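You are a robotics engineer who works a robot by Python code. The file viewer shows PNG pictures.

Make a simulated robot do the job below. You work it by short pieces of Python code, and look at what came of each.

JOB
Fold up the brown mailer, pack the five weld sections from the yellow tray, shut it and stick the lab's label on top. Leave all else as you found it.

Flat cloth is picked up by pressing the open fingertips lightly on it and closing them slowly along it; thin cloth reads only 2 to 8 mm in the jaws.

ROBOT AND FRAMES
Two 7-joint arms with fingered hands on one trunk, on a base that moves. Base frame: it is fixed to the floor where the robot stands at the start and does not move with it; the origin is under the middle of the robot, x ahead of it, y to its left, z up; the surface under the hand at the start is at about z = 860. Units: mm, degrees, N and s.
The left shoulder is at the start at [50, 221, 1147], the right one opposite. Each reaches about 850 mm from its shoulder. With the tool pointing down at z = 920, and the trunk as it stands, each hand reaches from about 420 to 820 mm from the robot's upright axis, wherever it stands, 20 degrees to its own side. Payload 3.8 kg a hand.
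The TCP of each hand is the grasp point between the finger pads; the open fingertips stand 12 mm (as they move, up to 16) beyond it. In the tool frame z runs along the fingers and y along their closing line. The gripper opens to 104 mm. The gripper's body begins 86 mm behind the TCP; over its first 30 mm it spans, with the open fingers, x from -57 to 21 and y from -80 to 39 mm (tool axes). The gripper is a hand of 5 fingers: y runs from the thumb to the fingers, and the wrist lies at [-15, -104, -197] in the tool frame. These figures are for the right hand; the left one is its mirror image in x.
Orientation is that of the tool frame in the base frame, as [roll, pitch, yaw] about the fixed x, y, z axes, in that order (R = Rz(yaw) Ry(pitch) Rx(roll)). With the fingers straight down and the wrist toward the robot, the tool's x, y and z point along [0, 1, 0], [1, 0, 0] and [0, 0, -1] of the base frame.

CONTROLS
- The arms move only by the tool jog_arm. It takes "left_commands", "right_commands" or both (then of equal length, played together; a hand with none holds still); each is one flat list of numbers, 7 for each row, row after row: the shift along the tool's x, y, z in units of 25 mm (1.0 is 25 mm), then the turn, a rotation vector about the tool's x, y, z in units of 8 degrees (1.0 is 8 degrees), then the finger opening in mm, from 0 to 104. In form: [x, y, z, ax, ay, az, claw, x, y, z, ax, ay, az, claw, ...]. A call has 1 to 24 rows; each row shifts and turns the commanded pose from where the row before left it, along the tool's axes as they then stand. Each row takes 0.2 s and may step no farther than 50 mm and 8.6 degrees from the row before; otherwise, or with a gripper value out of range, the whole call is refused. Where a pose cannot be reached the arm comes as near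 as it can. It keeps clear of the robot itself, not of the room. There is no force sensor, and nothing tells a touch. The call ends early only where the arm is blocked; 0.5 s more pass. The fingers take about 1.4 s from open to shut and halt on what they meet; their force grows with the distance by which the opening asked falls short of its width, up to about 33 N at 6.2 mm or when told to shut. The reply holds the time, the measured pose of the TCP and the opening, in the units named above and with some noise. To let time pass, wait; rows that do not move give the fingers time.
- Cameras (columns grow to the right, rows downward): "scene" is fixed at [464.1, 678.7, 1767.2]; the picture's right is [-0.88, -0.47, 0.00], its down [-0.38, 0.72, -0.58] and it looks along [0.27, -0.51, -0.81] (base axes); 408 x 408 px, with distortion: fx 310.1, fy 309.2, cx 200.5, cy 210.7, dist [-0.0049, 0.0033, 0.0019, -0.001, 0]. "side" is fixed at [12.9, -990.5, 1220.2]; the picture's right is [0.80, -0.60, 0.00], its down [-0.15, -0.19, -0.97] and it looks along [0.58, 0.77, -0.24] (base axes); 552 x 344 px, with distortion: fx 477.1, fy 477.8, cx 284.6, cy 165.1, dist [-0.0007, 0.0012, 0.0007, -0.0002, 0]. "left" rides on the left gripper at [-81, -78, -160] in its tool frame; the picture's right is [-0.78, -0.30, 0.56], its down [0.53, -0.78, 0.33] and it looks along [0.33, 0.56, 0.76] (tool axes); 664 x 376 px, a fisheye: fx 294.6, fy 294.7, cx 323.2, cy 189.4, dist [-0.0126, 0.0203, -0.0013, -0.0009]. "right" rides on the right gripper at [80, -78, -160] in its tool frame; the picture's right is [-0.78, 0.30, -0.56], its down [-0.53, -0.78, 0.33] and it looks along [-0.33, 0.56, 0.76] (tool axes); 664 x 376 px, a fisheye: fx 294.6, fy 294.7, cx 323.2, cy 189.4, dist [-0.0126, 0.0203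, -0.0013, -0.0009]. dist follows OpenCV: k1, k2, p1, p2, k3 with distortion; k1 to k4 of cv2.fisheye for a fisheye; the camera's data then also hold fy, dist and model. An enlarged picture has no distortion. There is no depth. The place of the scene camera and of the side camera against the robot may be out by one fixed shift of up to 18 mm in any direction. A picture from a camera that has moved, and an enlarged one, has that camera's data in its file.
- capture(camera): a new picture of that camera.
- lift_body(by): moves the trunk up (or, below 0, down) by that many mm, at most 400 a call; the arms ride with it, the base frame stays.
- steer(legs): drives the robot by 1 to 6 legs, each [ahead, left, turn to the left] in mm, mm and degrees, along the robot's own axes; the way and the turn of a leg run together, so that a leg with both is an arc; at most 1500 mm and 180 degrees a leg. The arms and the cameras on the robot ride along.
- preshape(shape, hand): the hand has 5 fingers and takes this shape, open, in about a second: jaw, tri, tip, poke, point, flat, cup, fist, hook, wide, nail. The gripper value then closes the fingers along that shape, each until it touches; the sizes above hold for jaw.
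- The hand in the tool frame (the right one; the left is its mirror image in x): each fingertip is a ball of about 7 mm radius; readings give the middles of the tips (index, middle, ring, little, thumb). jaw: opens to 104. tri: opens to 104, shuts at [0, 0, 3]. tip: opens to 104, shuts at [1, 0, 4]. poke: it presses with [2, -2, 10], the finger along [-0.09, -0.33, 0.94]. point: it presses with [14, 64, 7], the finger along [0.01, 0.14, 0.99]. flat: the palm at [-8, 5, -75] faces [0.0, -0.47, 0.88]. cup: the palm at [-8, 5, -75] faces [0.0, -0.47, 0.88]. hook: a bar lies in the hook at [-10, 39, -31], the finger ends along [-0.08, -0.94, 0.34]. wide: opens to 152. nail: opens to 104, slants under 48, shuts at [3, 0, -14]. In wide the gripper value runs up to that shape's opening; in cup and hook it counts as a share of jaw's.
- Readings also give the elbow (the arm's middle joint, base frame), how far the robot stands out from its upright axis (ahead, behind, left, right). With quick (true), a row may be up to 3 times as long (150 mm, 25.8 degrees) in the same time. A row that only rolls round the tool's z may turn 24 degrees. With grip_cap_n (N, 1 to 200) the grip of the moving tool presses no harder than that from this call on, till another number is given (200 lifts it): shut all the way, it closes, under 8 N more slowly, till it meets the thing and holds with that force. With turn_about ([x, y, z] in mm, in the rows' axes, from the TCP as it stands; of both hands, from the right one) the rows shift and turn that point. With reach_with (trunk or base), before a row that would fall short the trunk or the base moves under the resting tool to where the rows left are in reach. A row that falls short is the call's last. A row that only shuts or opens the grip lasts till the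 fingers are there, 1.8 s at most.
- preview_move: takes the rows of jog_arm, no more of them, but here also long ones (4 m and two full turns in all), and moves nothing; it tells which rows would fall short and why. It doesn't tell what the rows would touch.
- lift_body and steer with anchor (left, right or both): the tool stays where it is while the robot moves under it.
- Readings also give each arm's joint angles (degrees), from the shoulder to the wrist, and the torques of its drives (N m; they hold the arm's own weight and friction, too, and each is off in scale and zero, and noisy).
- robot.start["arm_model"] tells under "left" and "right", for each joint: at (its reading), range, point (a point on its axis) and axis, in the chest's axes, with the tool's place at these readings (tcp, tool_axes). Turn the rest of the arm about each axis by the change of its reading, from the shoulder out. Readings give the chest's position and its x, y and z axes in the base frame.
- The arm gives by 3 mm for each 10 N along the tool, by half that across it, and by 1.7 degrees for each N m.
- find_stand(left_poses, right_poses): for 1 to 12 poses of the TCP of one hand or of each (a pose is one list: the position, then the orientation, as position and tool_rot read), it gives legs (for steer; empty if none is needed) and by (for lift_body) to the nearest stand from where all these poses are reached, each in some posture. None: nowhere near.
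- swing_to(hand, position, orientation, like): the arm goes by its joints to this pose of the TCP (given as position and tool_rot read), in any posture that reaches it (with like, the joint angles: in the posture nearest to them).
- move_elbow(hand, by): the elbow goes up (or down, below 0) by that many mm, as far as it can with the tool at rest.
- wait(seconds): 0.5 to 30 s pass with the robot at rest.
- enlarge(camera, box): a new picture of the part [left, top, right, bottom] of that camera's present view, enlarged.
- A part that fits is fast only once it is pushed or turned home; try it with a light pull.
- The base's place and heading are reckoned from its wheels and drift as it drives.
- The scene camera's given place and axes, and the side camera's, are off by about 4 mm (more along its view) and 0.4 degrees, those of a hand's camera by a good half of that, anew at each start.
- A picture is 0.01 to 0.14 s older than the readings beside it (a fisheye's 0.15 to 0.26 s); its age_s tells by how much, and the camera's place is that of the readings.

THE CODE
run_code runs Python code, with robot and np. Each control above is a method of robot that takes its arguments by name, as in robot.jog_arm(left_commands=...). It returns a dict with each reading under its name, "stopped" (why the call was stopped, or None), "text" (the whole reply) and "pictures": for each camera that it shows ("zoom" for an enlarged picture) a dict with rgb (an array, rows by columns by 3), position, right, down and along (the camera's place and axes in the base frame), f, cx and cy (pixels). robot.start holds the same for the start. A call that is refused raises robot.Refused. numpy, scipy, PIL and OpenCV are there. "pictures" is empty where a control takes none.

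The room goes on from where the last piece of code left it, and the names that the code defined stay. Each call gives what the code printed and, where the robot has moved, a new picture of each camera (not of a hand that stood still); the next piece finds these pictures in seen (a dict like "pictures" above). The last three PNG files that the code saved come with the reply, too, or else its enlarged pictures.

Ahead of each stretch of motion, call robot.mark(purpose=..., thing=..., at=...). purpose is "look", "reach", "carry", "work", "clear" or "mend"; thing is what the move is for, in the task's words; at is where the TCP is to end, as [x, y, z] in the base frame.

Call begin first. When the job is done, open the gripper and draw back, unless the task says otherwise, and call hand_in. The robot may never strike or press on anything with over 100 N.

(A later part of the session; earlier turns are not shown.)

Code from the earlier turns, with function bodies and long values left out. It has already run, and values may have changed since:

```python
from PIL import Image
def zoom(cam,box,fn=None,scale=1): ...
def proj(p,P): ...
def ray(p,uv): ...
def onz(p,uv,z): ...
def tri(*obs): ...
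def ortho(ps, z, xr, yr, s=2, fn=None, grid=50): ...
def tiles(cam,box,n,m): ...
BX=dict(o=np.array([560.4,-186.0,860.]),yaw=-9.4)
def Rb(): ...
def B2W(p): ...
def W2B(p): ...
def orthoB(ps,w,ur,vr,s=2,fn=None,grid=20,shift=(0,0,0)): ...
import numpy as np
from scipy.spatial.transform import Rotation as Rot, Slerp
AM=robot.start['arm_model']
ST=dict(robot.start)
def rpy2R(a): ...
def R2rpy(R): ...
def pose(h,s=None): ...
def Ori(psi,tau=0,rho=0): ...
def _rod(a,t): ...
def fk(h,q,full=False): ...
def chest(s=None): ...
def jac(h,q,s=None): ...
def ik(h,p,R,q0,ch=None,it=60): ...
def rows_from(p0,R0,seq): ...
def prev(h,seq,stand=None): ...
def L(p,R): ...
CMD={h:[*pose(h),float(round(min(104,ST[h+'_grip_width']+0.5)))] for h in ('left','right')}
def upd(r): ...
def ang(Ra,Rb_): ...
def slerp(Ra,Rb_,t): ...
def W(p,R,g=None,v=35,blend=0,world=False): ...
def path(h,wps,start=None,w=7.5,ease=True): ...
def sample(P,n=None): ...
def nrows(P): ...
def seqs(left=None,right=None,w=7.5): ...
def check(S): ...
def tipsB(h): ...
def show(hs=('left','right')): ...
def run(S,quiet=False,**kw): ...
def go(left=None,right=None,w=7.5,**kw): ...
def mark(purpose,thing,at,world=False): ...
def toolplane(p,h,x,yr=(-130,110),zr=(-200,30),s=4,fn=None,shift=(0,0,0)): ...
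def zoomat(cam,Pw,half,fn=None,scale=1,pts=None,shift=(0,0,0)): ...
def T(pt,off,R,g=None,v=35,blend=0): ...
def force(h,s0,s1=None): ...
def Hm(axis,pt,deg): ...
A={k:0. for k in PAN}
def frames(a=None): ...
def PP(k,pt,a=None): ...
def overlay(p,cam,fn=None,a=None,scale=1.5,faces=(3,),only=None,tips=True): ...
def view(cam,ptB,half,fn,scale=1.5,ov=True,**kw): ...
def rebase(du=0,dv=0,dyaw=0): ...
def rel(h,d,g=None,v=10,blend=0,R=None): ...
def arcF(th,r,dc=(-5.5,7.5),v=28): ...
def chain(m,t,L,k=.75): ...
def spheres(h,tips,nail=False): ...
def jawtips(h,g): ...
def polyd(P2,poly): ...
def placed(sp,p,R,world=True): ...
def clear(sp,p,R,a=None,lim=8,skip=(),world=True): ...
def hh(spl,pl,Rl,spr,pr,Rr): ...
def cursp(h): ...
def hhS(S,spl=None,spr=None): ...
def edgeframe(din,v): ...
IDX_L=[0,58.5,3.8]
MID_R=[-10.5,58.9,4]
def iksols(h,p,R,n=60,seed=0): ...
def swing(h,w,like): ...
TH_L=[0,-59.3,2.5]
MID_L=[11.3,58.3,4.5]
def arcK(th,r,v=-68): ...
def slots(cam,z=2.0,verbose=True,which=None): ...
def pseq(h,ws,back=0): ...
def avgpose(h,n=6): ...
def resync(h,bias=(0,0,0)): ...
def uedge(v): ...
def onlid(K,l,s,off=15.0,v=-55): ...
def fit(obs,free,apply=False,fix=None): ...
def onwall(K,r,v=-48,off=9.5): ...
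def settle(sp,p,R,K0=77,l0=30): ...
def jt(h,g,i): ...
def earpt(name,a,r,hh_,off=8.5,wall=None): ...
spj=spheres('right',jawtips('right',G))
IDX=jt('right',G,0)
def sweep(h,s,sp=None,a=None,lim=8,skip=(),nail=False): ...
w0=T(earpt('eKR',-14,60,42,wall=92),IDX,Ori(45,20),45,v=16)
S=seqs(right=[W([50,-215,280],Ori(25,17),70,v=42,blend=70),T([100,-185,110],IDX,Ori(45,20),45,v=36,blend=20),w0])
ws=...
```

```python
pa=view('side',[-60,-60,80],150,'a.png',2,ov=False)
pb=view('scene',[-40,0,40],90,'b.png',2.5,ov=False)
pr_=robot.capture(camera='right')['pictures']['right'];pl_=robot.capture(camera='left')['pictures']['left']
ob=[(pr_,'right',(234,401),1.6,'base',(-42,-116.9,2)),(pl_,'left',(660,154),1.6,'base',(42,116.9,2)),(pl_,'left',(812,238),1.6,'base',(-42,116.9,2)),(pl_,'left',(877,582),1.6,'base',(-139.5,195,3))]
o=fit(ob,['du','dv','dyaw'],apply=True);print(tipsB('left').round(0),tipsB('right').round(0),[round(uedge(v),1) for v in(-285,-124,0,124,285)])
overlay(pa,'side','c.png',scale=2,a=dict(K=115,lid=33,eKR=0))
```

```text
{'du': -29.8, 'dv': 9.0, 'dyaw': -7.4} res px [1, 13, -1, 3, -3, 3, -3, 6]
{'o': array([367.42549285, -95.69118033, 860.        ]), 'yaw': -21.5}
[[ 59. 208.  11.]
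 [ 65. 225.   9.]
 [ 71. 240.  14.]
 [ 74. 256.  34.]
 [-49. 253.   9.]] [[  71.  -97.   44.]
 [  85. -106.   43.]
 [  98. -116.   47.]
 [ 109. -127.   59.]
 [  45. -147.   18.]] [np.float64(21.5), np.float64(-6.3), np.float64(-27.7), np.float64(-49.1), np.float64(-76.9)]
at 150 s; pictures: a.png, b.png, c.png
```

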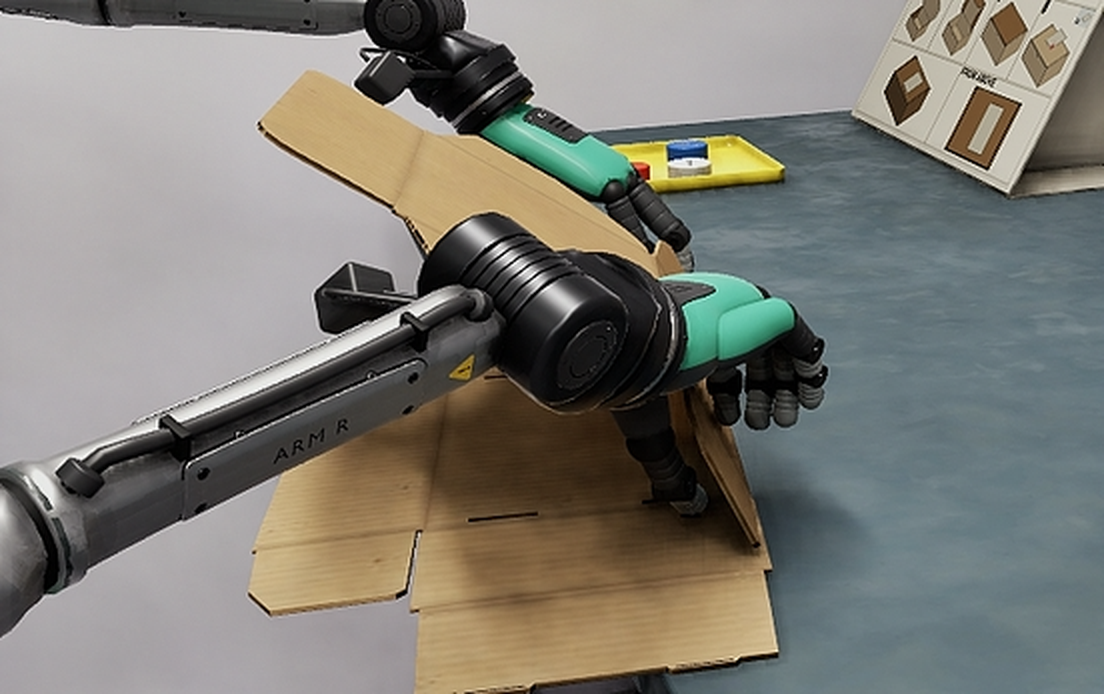

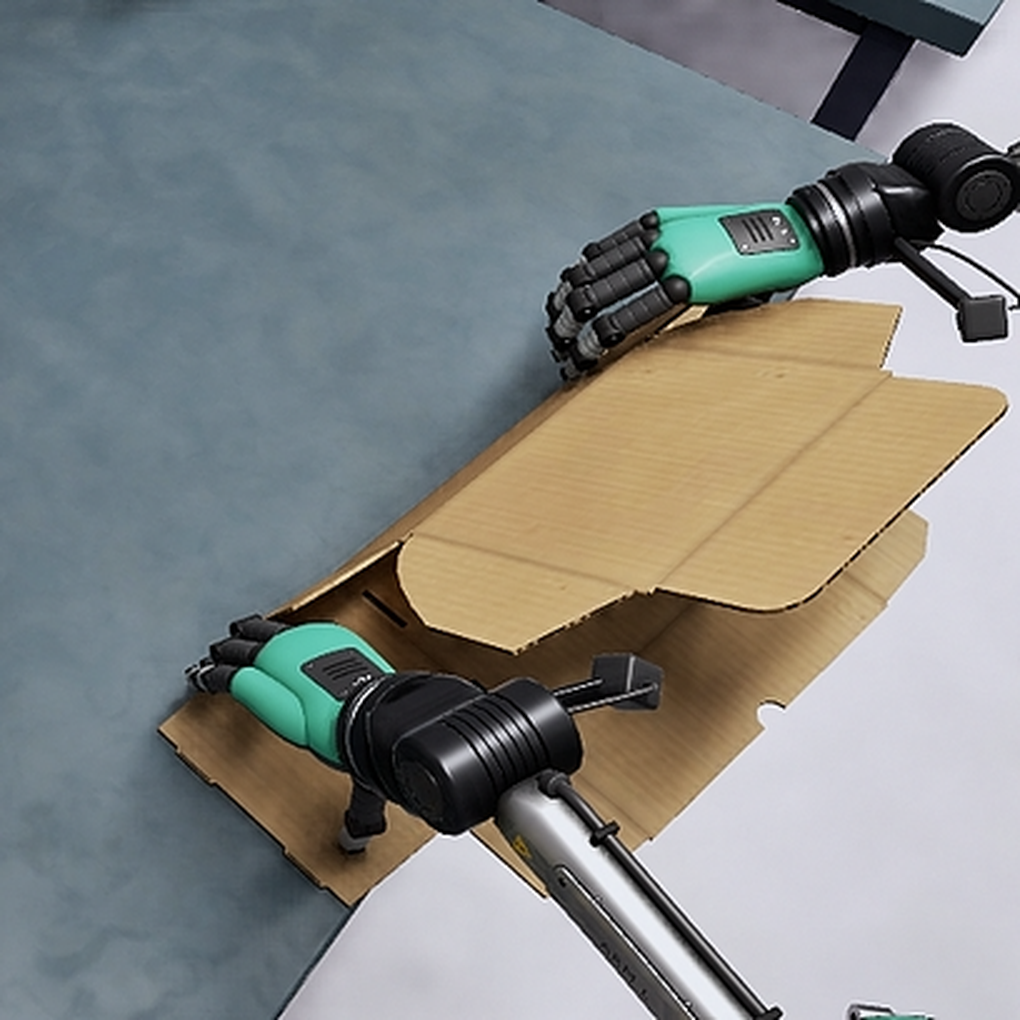

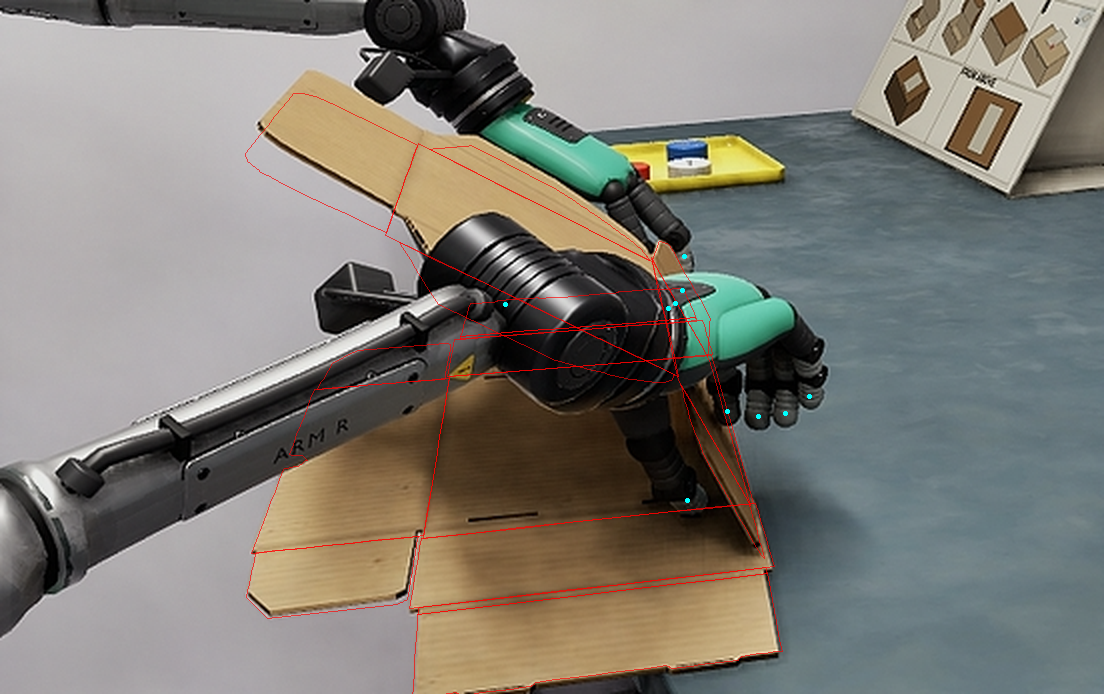

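```python
A.update(K=113,lid=31,eKR=0)
THJ=[0.8,-31.4,2.6];Rr=Rb().T@CMD['right'][1]
def turned(piv,dyaw):
    R=Rot.from_euler('z',dyaw,degrees=True).as_matrix();piv=np.array([*piv,0.]);d=piv-R@piv
    return dict(o=B2W(d),yaw=BX['yaw']+dyaw)
B0=dict(BX);ws=[T([69,-146,18],THJ,Rr,45,v=8)]
print(clear(spj,ws[0]['p'],ws[0]['R'],a=dict(K=94,lid=32),lim=10))
for f in(.33,.66,1):
    BX.update(B0);BX.update(turned((10,235),8*f));ws.append(T([72,-146,18],THJ,Rr,45,v=8))
mark('mend','brown mailer: back onto the bench',W2B(ws[-1]['p']))
S=seqs(right=ws);check(S);r=run(S);show(['left'])
for cam in('left','right','side','scene'): slots(cam)
pa=view('side',[0,-60,80],150,'a.png',2,a=dict(K=93,lid=32))
overlay(robot.capture(camera='right')['pictures']['right'],'right','b.png',scale=1.6,a=dict(K=93,lid=32))
```

```text
{'K:idx1': 6.9, 'K:idx2': 6.5, 'K:idx3': 9.3, 'lid:idx1': 6.1, 'lid:idx2': 6.7, 'eKR:th2': 3.6, 'eKR:th3': -0.8, 'oR:th3': 7.9, 'dR:idx1': 5.1, 'dR:palm': -13.1, 'dR:th1': 3.5}
right 11 rows: every row is in reach
t 152.6
right tcpB [  86.  -122.5   33.1] err [-1.3  1.1 -1. ] rot 0.4 g 45.2 q [66, 26, -43, 53, 98, -50, -58]
   tips [[96.5, -95.2, 43.1], [111.0, -104.8, 42.4], [123.7, -114.7, 45.8], [134.9, -126.1, 58.0], [71.9, -145.5, 16.8]]
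left tcpB [  5.1 235.   12.2] err [ 2.4 -1.8  6.7] rot 0.7 g 93.2 q [82, 49, -80, 75, 85, -48, -7]
   tips [[54.8, 202.5, 10.7], [62.6, 216.8, 9.9], [70.7, 232.6, 13.9], [75.8, 248.4, 33.7], [-45.0, 260.0, 9.0]]
left {(42, 116.9): (np.float64(2.1), np.float64(2.6)), (-42, 116.9): (np.float64(1.9), np.float64(3.8))}
right {(42, 116.9): (np.float64(0.6), np.float64(1.9)), (-42, 116.9): (np.float64(1.0), np.float64(2.5)), (42, -116.9): (np.float64(-1.6), np.float64(3.3)), (-42, -116.9): (np.float64(-0.7), np.float64(4.4))}
side {(42, -116.9): (np.float64(0.8), np.float64(4.8)), (-42, -116.9): (np.float64(1.2), np.float64(5.7))}
scene {(42, 116.9): (np.float64(4.1), np.float64(4.0)), (-42, -116.9): (np.float64(-0.2), np.float64(2.7))}
at 154 s; pictures: scene, right, side, a.png, b.png
```

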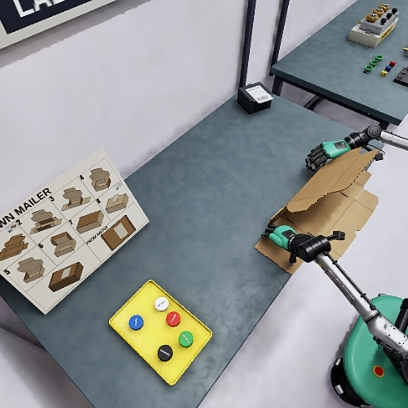

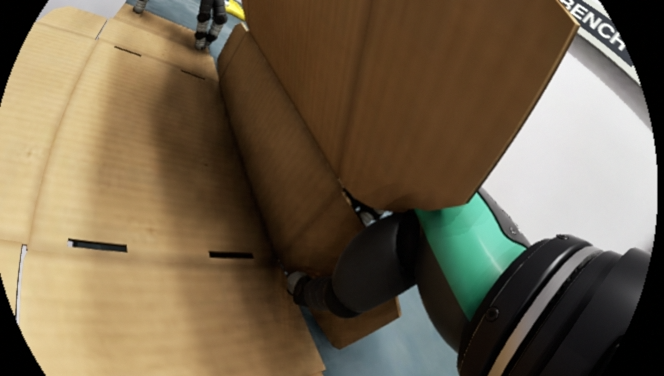

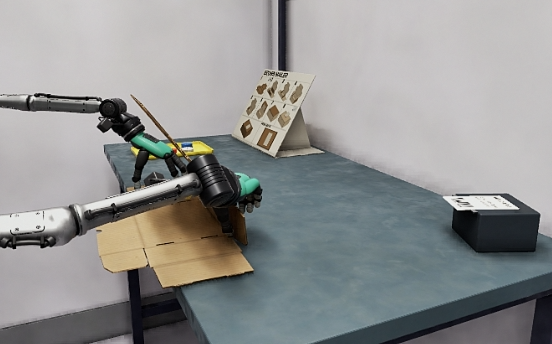

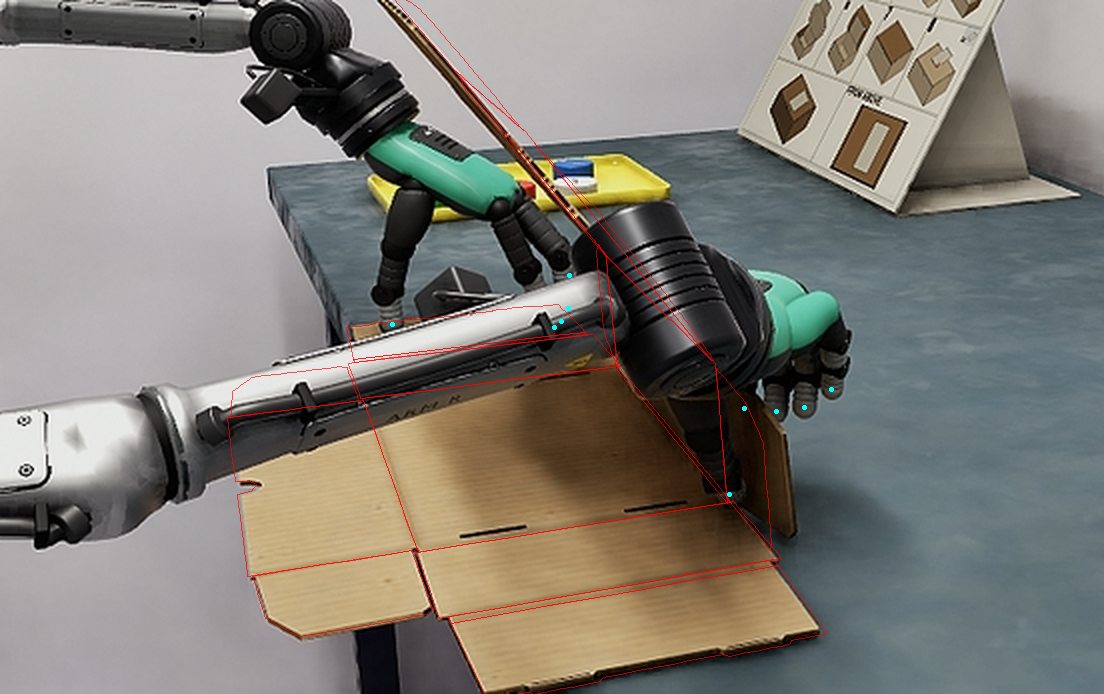

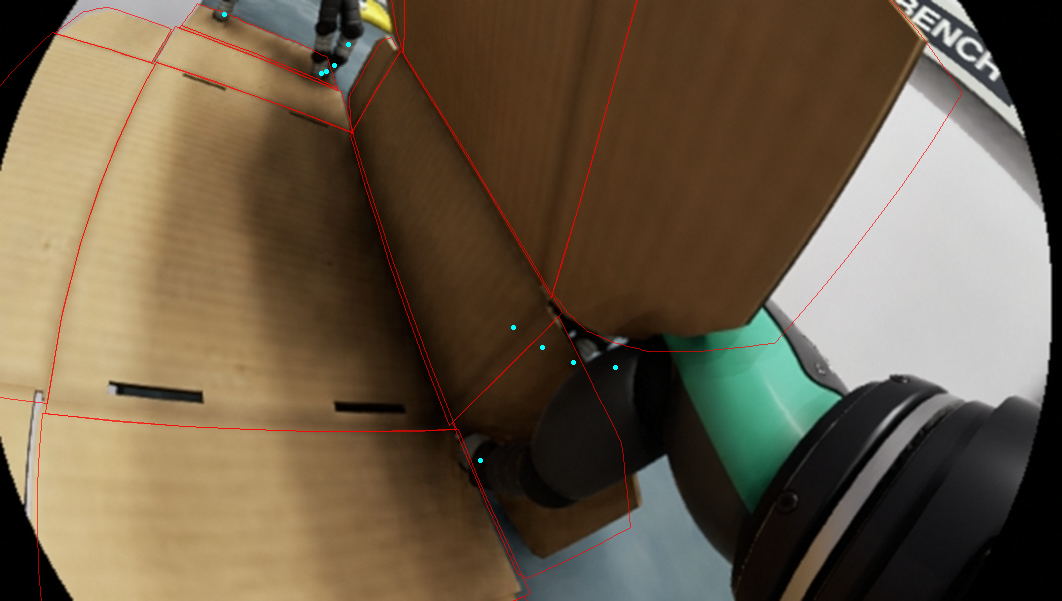

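```python
print(BX, A)
show()
import inspect
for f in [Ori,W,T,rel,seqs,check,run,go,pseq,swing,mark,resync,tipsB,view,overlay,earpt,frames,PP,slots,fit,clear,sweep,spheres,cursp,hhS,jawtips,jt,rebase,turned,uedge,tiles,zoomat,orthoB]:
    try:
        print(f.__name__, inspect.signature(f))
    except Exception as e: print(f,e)
import os
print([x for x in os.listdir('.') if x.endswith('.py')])
```

```text
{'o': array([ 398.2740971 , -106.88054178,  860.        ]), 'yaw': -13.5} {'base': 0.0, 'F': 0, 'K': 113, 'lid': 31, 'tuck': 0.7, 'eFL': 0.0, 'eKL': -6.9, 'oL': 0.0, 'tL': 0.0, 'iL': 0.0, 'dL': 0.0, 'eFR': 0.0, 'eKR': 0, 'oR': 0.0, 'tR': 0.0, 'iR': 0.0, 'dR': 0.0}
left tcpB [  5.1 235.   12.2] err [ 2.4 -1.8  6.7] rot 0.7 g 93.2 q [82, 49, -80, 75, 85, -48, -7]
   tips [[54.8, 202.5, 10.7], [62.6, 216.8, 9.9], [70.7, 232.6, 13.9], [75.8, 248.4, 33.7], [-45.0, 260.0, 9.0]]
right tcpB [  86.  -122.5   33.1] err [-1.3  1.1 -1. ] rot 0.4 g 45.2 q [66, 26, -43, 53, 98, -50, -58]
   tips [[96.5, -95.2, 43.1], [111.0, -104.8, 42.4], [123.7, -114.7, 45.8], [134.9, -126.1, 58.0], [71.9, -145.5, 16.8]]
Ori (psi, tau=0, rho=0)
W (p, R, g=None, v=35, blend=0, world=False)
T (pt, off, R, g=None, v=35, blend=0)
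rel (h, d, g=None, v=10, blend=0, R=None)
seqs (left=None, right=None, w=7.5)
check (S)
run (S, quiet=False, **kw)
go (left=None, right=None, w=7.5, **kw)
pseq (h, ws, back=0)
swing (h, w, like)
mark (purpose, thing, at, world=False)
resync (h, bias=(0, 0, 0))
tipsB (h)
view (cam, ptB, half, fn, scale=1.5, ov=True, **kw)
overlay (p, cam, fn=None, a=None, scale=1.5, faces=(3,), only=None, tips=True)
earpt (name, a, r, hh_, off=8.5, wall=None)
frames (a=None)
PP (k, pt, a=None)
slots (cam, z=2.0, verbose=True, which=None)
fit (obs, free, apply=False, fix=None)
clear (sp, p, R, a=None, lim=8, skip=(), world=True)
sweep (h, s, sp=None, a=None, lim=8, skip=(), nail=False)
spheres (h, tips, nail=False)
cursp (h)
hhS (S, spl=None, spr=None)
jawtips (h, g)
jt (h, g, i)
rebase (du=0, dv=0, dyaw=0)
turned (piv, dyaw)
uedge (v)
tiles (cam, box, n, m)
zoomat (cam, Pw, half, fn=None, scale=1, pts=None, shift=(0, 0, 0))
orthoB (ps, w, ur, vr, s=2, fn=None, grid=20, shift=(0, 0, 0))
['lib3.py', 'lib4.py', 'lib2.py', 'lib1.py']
at 154 s; pictures: none, as the robot has not moved
```

```python
rebase(0.7,3.3,-0.5)
A.update(K=94,lid=32,eKR=-17,eKL=-6)
print(BX)
view('scene',[0,0,40],75,'a.png',scale=2)
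view('side',[0,0,80],130,'b.png',scale=2)
pl=robot.capture(camera='left')['pictures']['left'];pr=robot.capture(camera='right')['pictures']['right']
i1=overlay(pl,'left',scale=1.5);i2=overlay(pr,'right',scale=1.5)
im=Image.new('RGB',(i1.width,i1.height*2));im.paste(i1,(0,0));im.paste(i2,(0,i1.height));im.save('c.png')
```

```text
{'o': array([ 399.72512575, -103.8351328 ,  860.        ]), 'yaw': -14.0}
{'o': array([ 399.72512575, -103.8351328 ,  860.        ]), 'yaw': -14.0}
at 157 s; pictures: a.png, b.png, c.png
```

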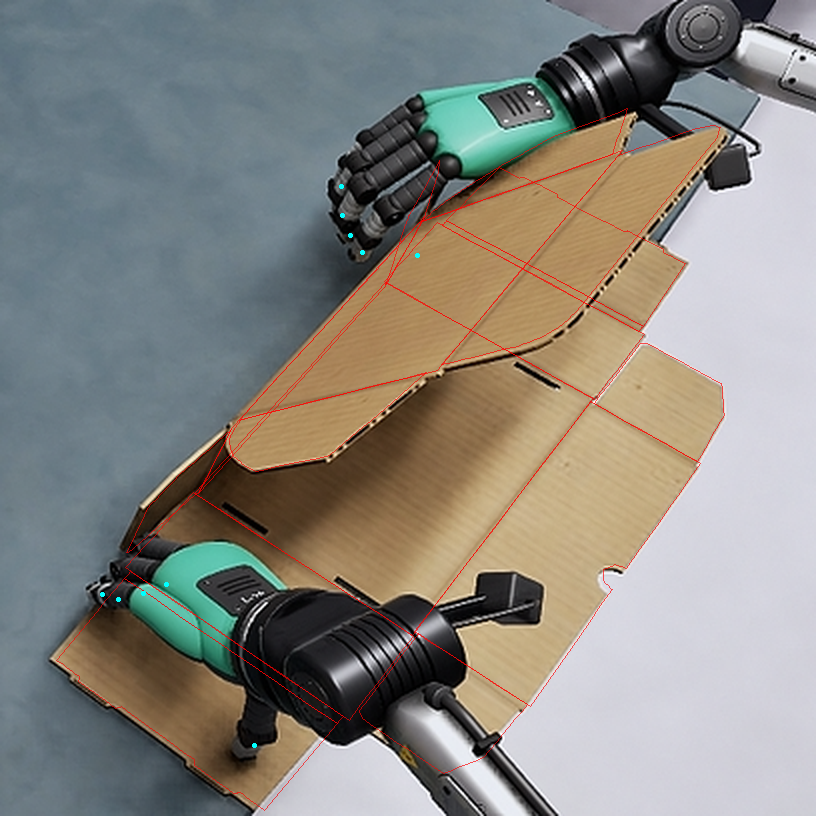

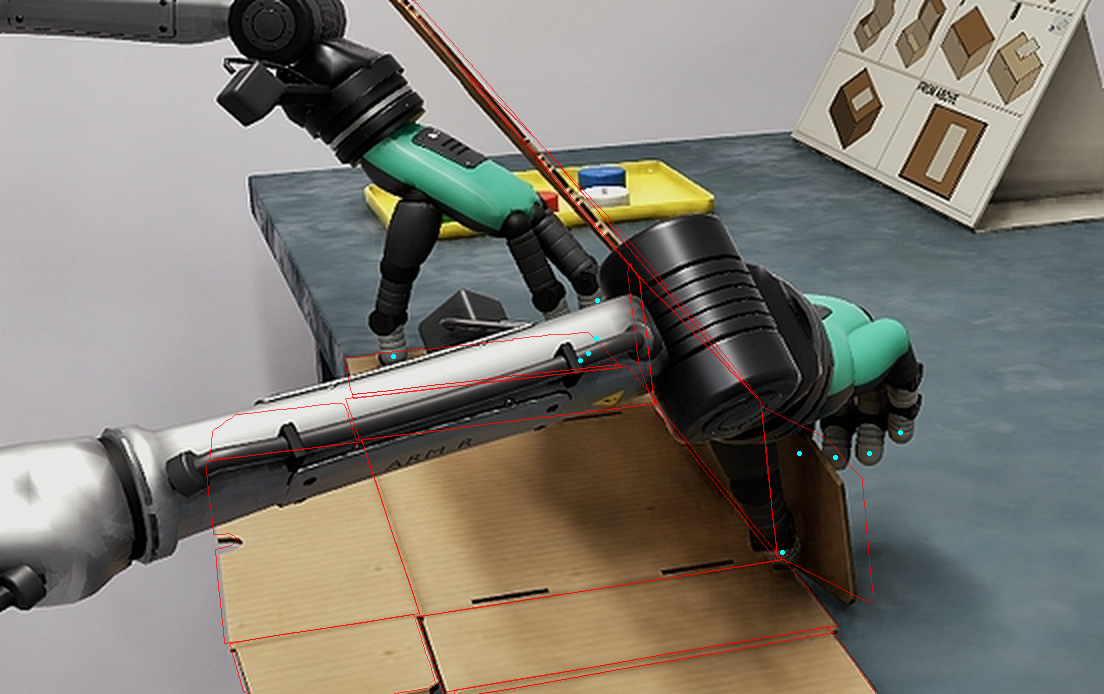

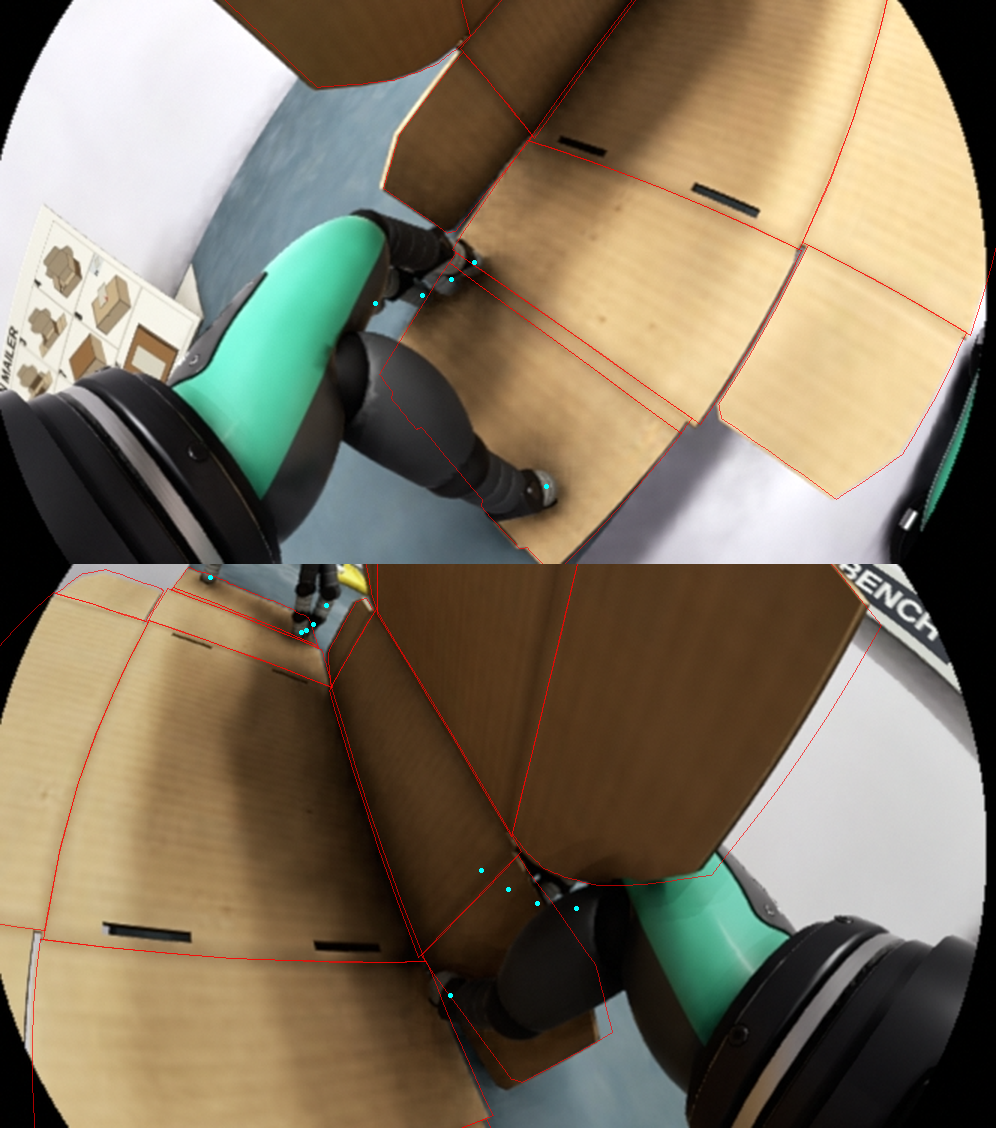

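```python
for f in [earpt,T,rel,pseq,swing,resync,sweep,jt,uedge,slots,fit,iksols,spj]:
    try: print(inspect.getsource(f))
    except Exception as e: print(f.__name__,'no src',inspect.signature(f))
print(IDX,THJ,MID_L,MID_R,IDX_L,TH_L)
print(earpt('eKR',0,58,42),earpt('eKR',90,58,42),earpt('eKR',130,58,42))
print(W2B(chest()[0]), ST['chest axes'])
print({k:v for k,v in ST.items() if 'base' in k or 'elbow' in k or 'stand' in k})
print(AM['left']['range'],AM['right']['range'])
```

```text
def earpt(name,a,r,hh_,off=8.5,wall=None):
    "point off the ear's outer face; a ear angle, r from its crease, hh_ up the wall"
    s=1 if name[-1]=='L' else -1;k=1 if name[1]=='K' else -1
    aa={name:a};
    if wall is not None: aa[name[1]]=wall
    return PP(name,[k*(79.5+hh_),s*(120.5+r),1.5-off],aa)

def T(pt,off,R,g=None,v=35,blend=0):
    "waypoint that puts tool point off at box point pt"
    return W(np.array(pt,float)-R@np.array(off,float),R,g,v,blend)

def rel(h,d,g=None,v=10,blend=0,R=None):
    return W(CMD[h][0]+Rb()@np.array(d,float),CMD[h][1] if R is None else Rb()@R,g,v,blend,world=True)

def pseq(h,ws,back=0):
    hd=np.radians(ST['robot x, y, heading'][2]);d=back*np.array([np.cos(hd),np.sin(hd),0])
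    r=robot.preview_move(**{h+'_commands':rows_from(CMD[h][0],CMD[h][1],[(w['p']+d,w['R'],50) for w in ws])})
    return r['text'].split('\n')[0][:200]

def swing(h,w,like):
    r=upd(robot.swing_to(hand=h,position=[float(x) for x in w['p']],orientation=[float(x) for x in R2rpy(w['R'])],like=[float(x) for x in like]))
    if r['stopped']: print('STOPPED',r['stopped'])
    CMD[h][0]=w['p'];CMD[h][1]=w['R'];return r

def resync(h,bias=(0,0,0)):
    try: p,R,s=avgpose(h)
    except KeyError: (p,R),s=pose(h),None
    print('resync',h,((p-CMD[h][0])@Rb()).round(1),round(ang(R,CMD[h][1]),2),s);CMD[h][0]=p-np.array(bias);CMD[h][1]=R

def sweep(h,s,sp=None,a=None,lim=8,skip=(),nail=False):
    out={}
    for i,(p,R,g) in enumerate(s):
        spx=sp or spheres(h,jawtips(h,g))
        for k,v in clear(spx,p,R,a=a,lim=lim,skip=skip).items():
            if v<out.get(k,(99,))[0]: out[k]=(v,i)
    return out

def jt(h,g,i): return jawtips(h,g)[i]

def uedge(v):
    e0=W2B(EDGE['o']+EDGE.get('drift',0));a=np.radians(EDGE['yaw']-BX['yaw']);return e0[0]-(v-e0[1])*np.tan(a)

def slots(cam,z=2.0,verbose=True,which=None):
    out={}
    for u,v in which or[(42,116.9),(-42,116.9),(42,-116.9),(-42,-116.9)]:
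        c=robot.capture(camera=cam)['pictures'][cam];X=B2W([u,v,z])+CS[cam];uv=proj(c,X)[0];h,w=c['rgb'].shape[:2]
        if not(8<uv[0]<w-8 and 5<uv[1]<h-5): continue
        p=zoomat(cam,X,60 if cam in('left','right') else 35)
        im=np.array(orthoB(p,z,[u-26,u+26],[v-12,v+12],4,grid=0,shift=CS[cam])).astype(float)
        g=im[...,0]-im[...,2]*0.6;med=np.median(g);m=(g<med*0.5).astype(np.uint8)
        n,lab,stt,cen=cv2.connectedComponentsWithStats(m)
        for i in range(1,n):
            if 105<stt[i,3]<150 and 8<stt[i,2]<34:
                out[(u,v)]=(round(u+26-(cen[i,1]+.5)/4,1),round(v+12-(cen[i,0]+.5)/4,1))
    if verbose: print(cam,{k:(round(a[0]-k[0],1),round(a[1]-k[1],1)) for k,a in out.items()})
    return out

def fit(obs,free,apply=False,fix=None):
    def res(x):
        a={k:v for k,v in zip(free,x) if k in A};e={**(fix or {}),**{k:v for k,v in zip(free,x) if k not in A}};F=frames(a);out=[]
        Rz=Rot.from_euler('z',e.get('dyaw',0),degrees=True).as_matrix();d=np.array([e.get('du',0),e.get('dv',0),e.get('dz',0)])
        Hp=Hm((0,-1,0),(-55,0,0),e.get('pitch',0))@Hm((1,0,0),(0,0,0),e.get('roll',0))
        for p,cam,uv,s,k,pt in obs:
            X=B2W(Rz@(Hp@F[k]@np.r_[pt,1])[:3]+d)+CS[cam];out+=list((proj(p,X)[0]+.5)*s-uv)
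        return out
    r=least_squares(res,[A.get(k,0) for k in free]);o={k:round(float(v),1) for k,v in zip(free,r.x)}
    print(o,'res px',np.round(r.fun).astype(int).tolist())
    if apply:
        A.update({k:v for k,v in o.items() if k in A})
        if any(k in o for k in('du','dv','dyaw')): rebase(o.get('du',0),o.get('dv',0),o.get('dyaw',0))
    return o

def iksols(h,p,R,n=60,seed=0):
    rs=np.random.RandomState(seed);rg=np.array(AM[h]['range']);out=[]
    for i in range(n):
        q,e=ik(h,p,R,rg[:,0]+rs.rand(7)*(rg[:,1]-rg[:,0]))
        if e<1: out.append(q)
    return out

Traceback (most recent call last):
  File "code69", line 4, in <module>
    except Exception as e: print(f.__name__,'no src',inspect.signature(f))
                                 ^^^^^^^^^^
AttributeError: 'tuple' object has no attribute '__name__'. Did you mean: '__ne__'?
at 157 s; pictures: none, as the robot has not moved
```

```python
print(IDX,THJ,MID_L,MID_R,IDX_L,TH_L)
print(earpt('eKR',0,58,42),earpt('eKR',90,58,42),earpt('eKR',130,58,42))
print(W2B(chest()[0]), ST['chest axes'])
print({k:v for k,v in ST.items() if 'robot' in k or 'elbow' in k or 'stand' in k})
print(AM['left']['range'],AM['right']['range'])
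print(uedge(-250),uedge(0),uedge(250))
A.update(eKR=-8)
for psi in(-20,-35,-50):
  for vv in(-25,0,20):
    R=Ori(psi,0);w=T([69,vv,10],jt('left',104,1),R,104)
    sp=spheres('left',jawtips('left',104))
    hs=[]
    for a in(0,45,90,130):
        wr=T(earpt('eKR',a,58,42),IDX,Ori(45,20),45)
        hs.append(hh(sp,w['p'],w['R'],spheres('right',jawtips('right',45)),wr['p'],wr['R']))
    print(psi,vv,clear(sp,w['p'],w['R'],a={'eKR':130},lim=6),hs)
for a in(-8,20,45,70,90,110,130,140):
    wr=T(earpt('eKR',a,58,42),IDX,Ori(45,20),45)
    print(a,clear(spheres('right',jawtips('right',45)),wr['p'],wr['R'],a={'eKR':a},lim=6))
```

```text
[ 6.         29.5         3.56730769] [0.8, -31.4, 2.6] [11.3, 58.3, 4.5] [-10.5, 58.9, 4] [0, 58.5, 3.8] [0, -59.3, 2.5]
[  85.04952253 -178.5          43.99062014] [  18.71151319 -129.           39.35181463] [ 26.79749566 -89.7296964   39.91724161]
[-619.37949222  -50.19740553  291.9       ] [[0.975, -0.1726, -0.1402], [0.1744, 0.9847, 0.0006], [0.1379, -0.025, 0.9901]]
{'left_elbow': [103.2, 368.3, 1095.4], 'right_elbow': [9.1, -377.2, 1019.9], 'robot x, y, heading': [-220.4, 2.0, -10.4], 'stands out': [768.0, 365.0, 490.0, 406.0]}
[[-66.0, 170.0], [-23.0, 147.0], [-147.0, 147.0], [2.0, 144.0], [-164.0, 164.0], [-115.0, 115.0], [-172.0, 172.0]] [[-66.0, 170.0], [-23.0, 147.0], [-147.0, 147.0], [2.0, 144.0], [-164.0, 164.0], [-115.0, 115.0], [-172.0, 172.0]]
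-50.56830982715546 -60.60934706895342 -70.65038431075138
-20 -25 {'base:idx3': 1.0, 'base:mid3': -0.0, 'base:ring3': 4.0, 'base:th3': 1.5, 'K:mid3': 1.4, 'K:ring2': 0.4, 'K:ring3': -5.6, 'K:lit1': 1.7, 'K:lit2': -5.3, 'K:lit3': -7.3, 'lid:palm': 0.2, 'lid:ring1': 4.7, 'lid:lit1': 3.2, 'lid:lit2': 5.4, 'tuck:wrist': 1.0, 'z0:mid3': 3.0} [(126.5, 'cam', 'cam'), (112.0, 'idx1', 'idx2'), (76.3, 'idx1', 'idx2'), (36.3, 'idx1', 'idx2')]
-20 0 {'base:idx3': 1.0, 'base:mid3': -0.0, 'base:ring3': 4.0, 'base:th3': 1.5, 'K:mid3': 1.4, 'K:ring2': 0.4, 'K:ring3': -5.6, 'K:lit1': 1.7, 'K:lit2': -5.3, 'K:lit3': -7.3, 'lid:palm': 0.2, 'lid:ring1': 4.7, 'lid:lit1': 3.2, 'lid:lit2': 5.4, 'tuck:wrist': 1.0, 'z0:mid3': 3.0} [(151.3, 'cam', 'cam'), (136.9, 'idx1', 'idx2'), (100.8, 'idx1', 'idx2'), (60.7, 'idx1', 'idx2')]
-20 20 {'base:idx3': 1.0, 'base:mid3': -0.0, 'base:ring3': 4.0, 'base:th3': 1.5, 'K:mid3': 1.4, 'K:ring2': 0.4, 'K:ring3': -5.6, 'K:lit1': 1.7, 'K:lit2': -5.3, 'K:lit3': -7.3, 'lid:palm': 0.2, 'lid:ring1': 4.7, 'lid:lit1': 3.2, 'lid:lit2': 5.4, 'tuck:wrist': 1.0, 'z0:mid3': 3.0} [(171.3, 'cam', 'cam'), (156.9, 'idx2', 'idx2'), (120.5, 'idx1', 'idx2'), (80.5, 'idx1', 'idx2')]
-35 -25 {'base:idx3': 1.0, 'base:mid3': -0.0, 'base:ring3': 4.0, 'base:th3': 1.5, 'K:mid2': 5.5, 'K:mid3': 1.4, 'K:ring1': 1.5, 'K:ring2': -4.4, 'K:ring3': -7.3, 'K:lit1': -7.8, 'K:lit2': -8.7, 'K:lit3': -5.3, 'lid:mid1': 5.8, 'lid:palm': -9.6, 'lid:ring1': -1.8, 'lid:lit1': -6.6, 'lid:lit2': 1.3, 'lid:wrist': -7.2, 'tuck:wrist': -15.5, 'z0:mid3': 3.0} [(131.7, 'idx3', 'idx3'), (117.6, 'idx2', 'idx2'), (82.5, 'idx1', 'idx2'), (42.7, 'idx1', 'idx2')]
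-35 0 {'base:idx3': 1.0, 'base:mid3': -0.0, 'base:ring3': 4.0, 'base:th3': 1.5, 'K:mid2': 5.5, 'K:mid3': 1.4, 'K:ring1': 1.5, 'K:ring2': -4.4, 'K:ring3': -7.3, 'K:lit1': -7.8, 'K:lit2': -8.7, 'K:lit3': -5.3, 'lid:mid1': 5.8, 'lid:palm': -9.6, 'lid:ring1': -1.8, 'lid:lit1': -6.6, 'lid:lit2': 1.3, 'lid:wrist': -7.2, 'tuck:wrist': -15.5, 'dL:wrist': 3.3, 'z0:mid3': 3.0} [(155.8, 'idx3', 'idx3'), (142.2, 'idx2', 'idx2'), (106.8, 'idx2', 'idx2'), (67.0, 'idx1', 'idx2')]
-35 20 {'base:idx3': 1.0, 'base:mid3': -0.0, 'base:ring3': 4.0, 'base:th3': 1.5, 'K:mid2': 5.5, 'K:mid3': 1.4, 'K:ring1': 1.5, 'K:ring2': -4.4, 'K:ring3': -7.3, 'K:lit1': -7.8, 'K:lit2': -8.7, 'K:lit3': -5.3, 'lid:mid1': 5.8, 'lid:palm': -9.6, 'lid:ring1': -1.8, 'lid:lit1': -6.6, 'lid:lit2': 1.3, 'lid:wrist': -7.2, 'tuck:wrist': -14.1, 'dL:wrist': -5.7, 'z0:mid3': 3.0} [(175.3, 'idx3', 'idx3'), (161.9, 'idx2', 'idx2'), (126.3, 'idx2', 'idx2'), (86.6, 'idx2', 'idx2')]
-50 -25 {'base:idx3': 1.0, 'base:mid3': -0.0, 'base:ring3': 4.4, 'base:th3': 1.5, 'K:mid2': 4.3, 'K:mid3': 1.4, 'K:ring1': -4.9, 'K:ring2': -8.0, 'K:ring3': -8.0, 'K:lit1': -8.0, 'K:lit2': -4.0, 'K:lit3': 2.2, 'lid:mid1': 1.3, 'lid:palm': -14.3, 'lid:ring1': -9.4, 'lid:lit1': -8.9, 'lid:lit2': 4.3, 'lid:wrist': -28.8, 'tuck:wrist': -39.1, 'dL:wrist': -20.2, 'z0:mid3': 3.0} [(135.2, 'idx3', 'idx3'), (121.7, 'idx3', 'idx3'), (88.3, 'idx2', 'idx2'), (49.1, 'idx2', 'idx2')]
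-50 0 {'base:idx3': 1.0, 'base:mid3': -0.0, 'base:ring3': 4.4, 'base:th3': 1.5, 'K:mid2': 4.3, 'K:mid3': 1.4, 'K:ring1': -4.9, 'K:ring2': -8.0, 'K:ring3': -8.0, 'K:lit1': -8.0, 'K:lit2': -4.0, 'K:lit3': 2.2, 'lid:mid1': 1.3, 'lid:palm': -14.3, 'lid:ring1': -9.4, 'lid:lit1': -8.9, 'lid:lit2': 4.3, 'lid:wrist': -28.1, 'tuck:wrist': -24.9, 'dL:wrist': -28.1, 'z0:mid3': 3.0} [(159.2, 'idx3', 'idx3'), (146.1, 'idx3', 'idx3'), (112.1, 'idx2', 'idx2'), (73.0, 'idx2', 'idx3')]
-50 20 {'base:idx3': 1.0, 'base:mid3': -0.0, 'base:ring3': 4.4, 'base:th3': 1.5, 'K:mid2': 4.3, 'K:mid3': 1.4, 'K:ring1': -4.9, 'K:ring2': -8.0, 'K:ring3': -8.0, 'K:lit1': -8.0, 'K:lit2': -4.0, 'K:lit3': 2.2, 'lid:mid1': 1.3, 'lid:palm': -14.3, 'lid:ring1': -9.4, 'lid:lit1': -8.9, 'lid:lit2': 4.3, 'lid:wrist': -18.2, 'tuck:wrist': -9.9, 'dL:palm': -7.3, 'dL:wrist': -28.1, 'z0:mid3': 3.0} [(178.7, 'idx3', 'idx3'), (165.6, 'idx3', 'idx3'), (131.2, 'idx2', 'idx2'), (92.1, 'idx2', 'idx3')]
-8 {'eKR:idx2': 1.0, 'eKR:idx3': 0.0}
20 {'eKR:idx2': 0.1, 'eKR:idx3': -0.0}
45 {'eKR:idx2': -1.0, 'eKR:idx3': -0.8}
70 {'eKR:idx2': -2.6, 'eKR:idx3': -2.6}
90 {'eKR:idx2': -3.9, 'eKR:idx3': -3.9}
110 {'eKR:idx2': -4.8, 'eKR:idx3': -4.8, 'eKR:mid2': 2.9, 'eKR:mid3': 2.9, 'dR:lit1': 3.3, 'dR:lit2': 3.3, 'dR:palm': 2.3}
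130 {'eKR:idx2': -5.2, 'eKR:idx3': -5.2, 'eKR:mid2': -3.3, 'eKR:mid3': -3.3, 'eKR:ring2': -0.7, 'eKR:ring3': -0.7, 'eKR:lit2': 5.8, 'eKR:lit3': 5.8, 'dR:ring1': 4.5, 'dR:palm': -4.1, 'dR:lit1': -3.0, 'dR:lit2': -3.0, 'dR:lit3': 5.7}
140 {'K:lit2': 0.7, 'K:lit3': 0.7, 'lid:palm': 5.8, 'lid:ring1': 1.1, 'lid:ring2': 1.4, 'lid:lit1': 1.8, 'lid:lit2': 1.2, 'lid:lit3': 2.5, 'eKR:idx2': -5.3, 'eKR:idx3': -5.3, 'eKR:mid1': 5.5, 'eKR:mid2': -6.4, 'eKR:mid3': -6.4, 'eKR:ring2': -6.7, 'eKR:ring3': -6.7, 'eKR:lit2': -2.9, 'eKR:lit3': -2.9, 'dR:palm': -9.3, 'dR:ring1': -0.7, 'dR:ring2': 2.1, 'dR:lit1': -8.2, 'dR:lit2': -8.2, 'dR:lit3': 0.6}
at 157 s; pictures: none, as the robot has not moved
```

```python
def reach(h,w,q0=None):
    q,e=ik(h,w['p'],w['R'],q0 if q0 is not None else ST[h+'_joint angles'])
    return e<1,q
def wristd(h,w):
    c,Rc=chest();sh=c+Rc@np.array(AM[h]['point'][1]);wr=w['p']+w['R']@np.array([-15 if h=='right' else 15,-104,-197.])
    return round(float(np.linalg.norm(wr-sh)))
for psi in(0,-10,-20):
    w=T([62,-10,10],jt('left',104,1),Ori(psi,0),104)
    print(psi,reach('left',w)[0],wristd('left',w),pseq('left',[w]),clear(spheres('left',jawtips('left',104)),w['p'],w['R'],lim=8))
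sp=spheres('right',jawtips('right',45))
for a in(-8,45,90,120,145):
    best=[]
    for psi in range(0,91,15):
        for tau in(10,25,40):
            for rho in(-30,-15,0,15):
                w=T(earpt('eKR',a,60,42),IDX,Ori(psi,tau,rho),45)
                c=clear(sp,w['p'],w['R'],a={'eKR':a},lim=25)
                m=min([v for k,v in c.items() if not k.startswith('eKR:idx')]+[25]);e=min([v for k,v in c.items() if k.startswith('eKR:idx')]+[9])
                best.append((round(min(m,12)+e*.5,1),m,e,psi,tau,rho,wristd('right',w)))
    best.sort(reverse=True);print(a,best[:8])
```

```text
0 True 531 every row is in reach {'base:idx3': 1.0, 'base:mid3': -0.0, 'base:ring3': 4.0, 'base:th3': 1.5, 'K:ring3': 7.1, 'z0:mid3': 3.0}
-10 True 525 every row is in reach {'base:idx3': 1.0, 'base:mid3': -0.0, 'base:ring3': 4.0, 'base:th3': 1.5, 'K:ring3': 4.2, 'K:lit2': 7.4, 'K:lit3': 3.2, 'z0:mid3': 3.0}
-20 True 526 every row is in reach {'base:idx3': 1.0, 'base:mid3': -0.0, 'base:ring3': 4.0, 'base:th3': 1.5, 'K:ring2': 7.4, 'K:ring3': 1.3, 'K:lit2': 1.7, 'K:lit3': -2.3, 'lid:palm': 5.9, 'tuck:wrist': 6.6, 'z0:mid3': 3.0}
-8 [(12.0, 16.8, -0.0, 90, 10, 0, 687), (12.0, 15.8, -0.0, 90, 10, 15, 732), (12.0, 15.6, -0.0, 75, 10, 0, 644), (12.0, 14.7, -0.0, 75, 10, 15, 689), (12.0, 13.4, -0.0, 60, 10, 0, 601), (12.0, 12.5, -0.0, 60, 10, 15, 643), (11.9, 12.6, -0.1, 90, 25, 0, 699), (11.9, 11.9, -0.0, 90, 25, 15, 731)]
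45 [(9.7, 9.7, -0.0, 60, 10, 15, 590), (9.6, 9.6, 0.0, 75, 10, 15, 636), (8.3, 8.3, -0.0, 45, 10, 15, 544), (8.1, 8.1, -0.0, 0, 10, 15, 448), (7.2, 7.2, -0.0, 30, 10, 15, 502), (7.1, 7.1, -0.0, 15, 10, 15, 469), (6.3, 7.3, -1.9, 90, 10, 15, 679), (5.5, 5.9, -0.8, 45, 25, 0, 493)]
90 [(12.0, 16.3, 0.0, 0, 10, 15, 430), (12.0, 15.7, 0.0, 15, 10, 15, 447), (10.8, 14.8, -2.3, 0, 10, 0, 438), (10.1, 12.8, -3.9, 15, 10, 0, 439), (8.0, 8.4, -0.8, 30, 10, 15, 478), (3.5, 3.5, 0.0, 45, 25, 15, 493), (3.5, 3.5, 0.0, 30, 25, 15, 450), (3.5, 3.5, -0.0, 15, 25, 15, 419)]
120 [(11.3, 13.3, -1.4, 0, 10, 15, 440), (7.1, 8.8, -3.4, 15, 10, 15, 454), (5.8, 8.8, -6.1, 0, 10, 0, 451), (3.8, 3.8, -0.0, 15, 25, 15, 426), (3.8, 3.8, -0.0, 0, 25, 15, 418), (3.4, 3.8, -0.8, 30, 25, 15, 454), (3.0, 4.5, -3.1, 0, 25, 0, 426), (2.9, 4.5, -3.3, 15, 25, 0, 422)]
145 [(4.3, 4.8, -0.9, 0, 25, 15, 438), (3.6, 5.6, -3.9, 0, 25, 0, 446), (3.2, 4.2, -2.1, 15, 25, 15, 444), (2.5, 5.0, -5.1, 0, 10, 15, 459), (0.4, 2.4, -3.9, 15, 25, 0, 441), (0.3, 0.3, 0.0, 30, 40, -30, 439), (-0.5, 2.9, -6.7, 0, 25, -15, 460), (-0.8, 0.3, -2.1, 15, 40, -30, 438)]
at 159 s; pictures: scene, side
```

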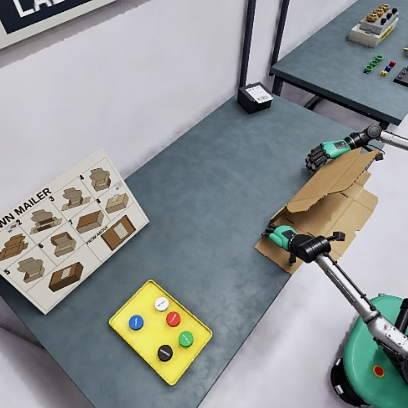

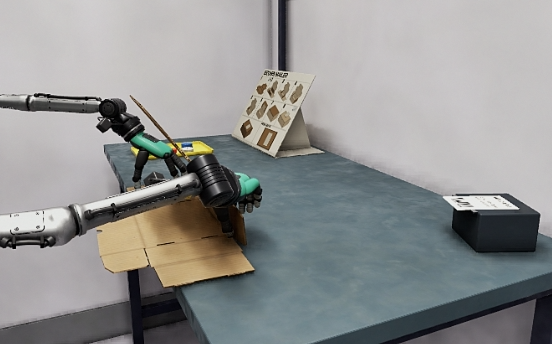

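```python
spL=spheres('left',jawtips('left',104))
out=[]
for psiL,vv in((0,20),(0,50),(-10,20),(-10,50),(-20,20),(-20,50)):
    wl=T([58,vv,10],jt('left',104,1),Ori(psiL,0),104)
    for psi in(15,25,35,45):
        for tau,rho in((15,15),(25,15),(25,0),(25,25)):
            w=T(earpt('eKR',140,62,42),IDX,Ori(psi,tau,rho),45)
            c=clear(sp,w['p'],w['R'],a={'eKR':140},lim=25)
            m=min([v for k,v in c.items() if not k.startswith('eKR')]+[25]);e=min([v for k,v in c.items() if k.startswith('eKR')]+[9])
            d=hh(spL,wl['p'],wl['R'],sp,w['p'],w['R'])
            if d[0]>15 and m>3: print(psiL,vv,psi,tau,rho,'m',m,'e',e,d)
```

```text
0 20 15 25 0 m 5.2 e -3.8 (21.2, 'cam', 'wrist')
0 20 25 25 15 m 4.5 e -2.4 (16.3, 'cam', 'cam')
0 20 25 25 0 m 5.2 e -3.8 (28.7, 'cam', 'cam')
0 20 25 25 25 m 5.0 e -1.5 (19.2, 'cam', 'cam')
0 20 35 25 15 m 4.5 e -3.2 (29.6, 'cam', 'cam')
0 20 35 25 0 m 4.0 e -3.7 (33.7, 'cam', 'cam')
0 20 35 25 25 m 5.0 e -2.9 (36.8, 'cam', 'cam')
0 50 15 25 15 m 4.5 e -1.6 (18.2, 'cam', 'cam')
0 50 15 25 0 m 5.2 e -3.8 (27.0, 'cam', 'cam')
0 50 15 25 25 m 5.0 e -0.1 (23.6, 'cam', 'cam')
0 50 25 25 15 m 4.5 e -2.4 (34.4, 'cam', 'cam')
0 50 25 25 0 m 5.2 e -3.8 (35.4, 'cam', 'cam')
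0 50 25 25 25 m 5.0 e -1.5 (43.2, 'cam', 'cam')
0 50 35 25 15 m 4.5 e -3.2 (54.0, 'cam', 'cam')
0 50 35 25 0 m 4.0 e -3.7 (50.2, 'cam', 'cam')
0 50 35 25 25 m 5.0 e -2.9 (64.4, 'cam', 'cam')
-10 20 15 25 0 m 5.2 e -3.8 (16.4, 'cam', 'cam')
-10 20 25 25 15 m 4.5 e -2.4 (25.2, 'cam', 'cam')
-10 20 25 25 0 m 5.2 e -3.8 (24.6, 'cam', 'cam')
-10 20 25 25 25 m 5.0 e -1.5 (36.1, 'cam', 'cam')
-10 20 35 25 15 m 4.5 e -3.2 (47.3, 'cam', 'cam')
-10 20 35 25 0 m 4.0 e -3.7 (41.0, 'cam', 'cam')
-10 20 35 25 25 m 5.0 e -2.9 (59.6, 'cam', 'cam')
-10 50 15 25 15 m 4.5 e -1.6 (26.4, 'cam', 'cam')
-10 50 15 25 0 m 5.2 e -3.8 (22.6, 'cam', 'cam')
-10 50 15 25 25 m 5.0 e -0.1 (39.1, 'cam', 'cam')
-10 50 25 15 15 m 4.9 e -5.7 (37.6, 'cam', 'cam')
-10 50 25 25 15 m 4.5 e -2.4 (50.4, 'cam', 'cam')
-10 50 25 25 0 m 5.2 e -3.8 (41.5, 'cam', 'cam')
-10 50 25 25 25 m 5.0 e -1.5 (64.0, 'cam', 'cam')
-10 50 35 25 15 m 4.5 e -3.2 (75.0, 'cam', 'cam')
-10 50 35 25 0 m 4.0 e -3.7 (64.0, 'cam', 'cam')
-10 50 35 25 25 m 5.0 e -2.9 (88.7, 'cam', 'cam')
-20 20 15 25 15 m 4.5 e -1.6 (22.3, 'cam', 'cam')
-20 20 15 25 0 m 5.2 e -3.8 (17.1, 'cam', 'cam')
-20 20 15 25 25 m 5.0 e -0.1 (36.2, 'cam', 'cam')
-20 20 25 15 15 m 4.9 e -5.7 (36.9, 'cam', 'cam')
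-20 20 25 25 15 m 4.5 e -2.4 (47.5, 'cam', 'cam')
-20 20 25 25 0 m 5.2 e -3.8 (37.0, 'cam', 'cam')
-20 20 25 25 25 m 5.0 e -1.5 (62.3, 'cam', 'cam')
-20 20 35 25 15 m 4.5 e -3.2 (71.0, 'idx2', 'idx3')
-20 20 35 25 0 m 4.0 e -3.7 (60.7, 'cam', 'cam')
-20 20 35 25 25 m 5.0 e -2.9 (71.0, 'idx2', 'idx3')
-20 50 15 15 15 m 12.7 e -4.7 (40.7, 'cam', 'cam')
-20 50 15 25 15 m 4.5 e -1.6 (48.2, 'cam', 'cam')
-20 50 15 25 0 m 5.2 e -3.8 (34.9, 'cam', 'cam')
-20 50 15 25 25 m 5.0 e -0.1 (64.4, 'cam', 'cam')
-20 50 25 15 15 m 4.9 e -5.7 (66.8, 'cam', 'cam')
-20 50 25 25 15 m 4.5 e -2.4 (75.4, 'cam', 'cam')
-20 50 25 25 0 m 5.2 e -3.8 (60.4, 'cam', 'cam')
-20 50 25 25 25 m 5.0 e -1.5 (91.4, 'cam', 'cam')
-20 50 35 25 15 m 4.5 e -3.2 (100.8, 'idx2', 'idx3')
-20 50 35 25 0 m 4.0 e -3.7 (87.0, 'cam', 'cam')
-20 50 35 25 25 m 5.0 e -2.9 (100.8, 'idx2', 'idx3')
at 159 s; pictures: none, as the robot has not moved
```

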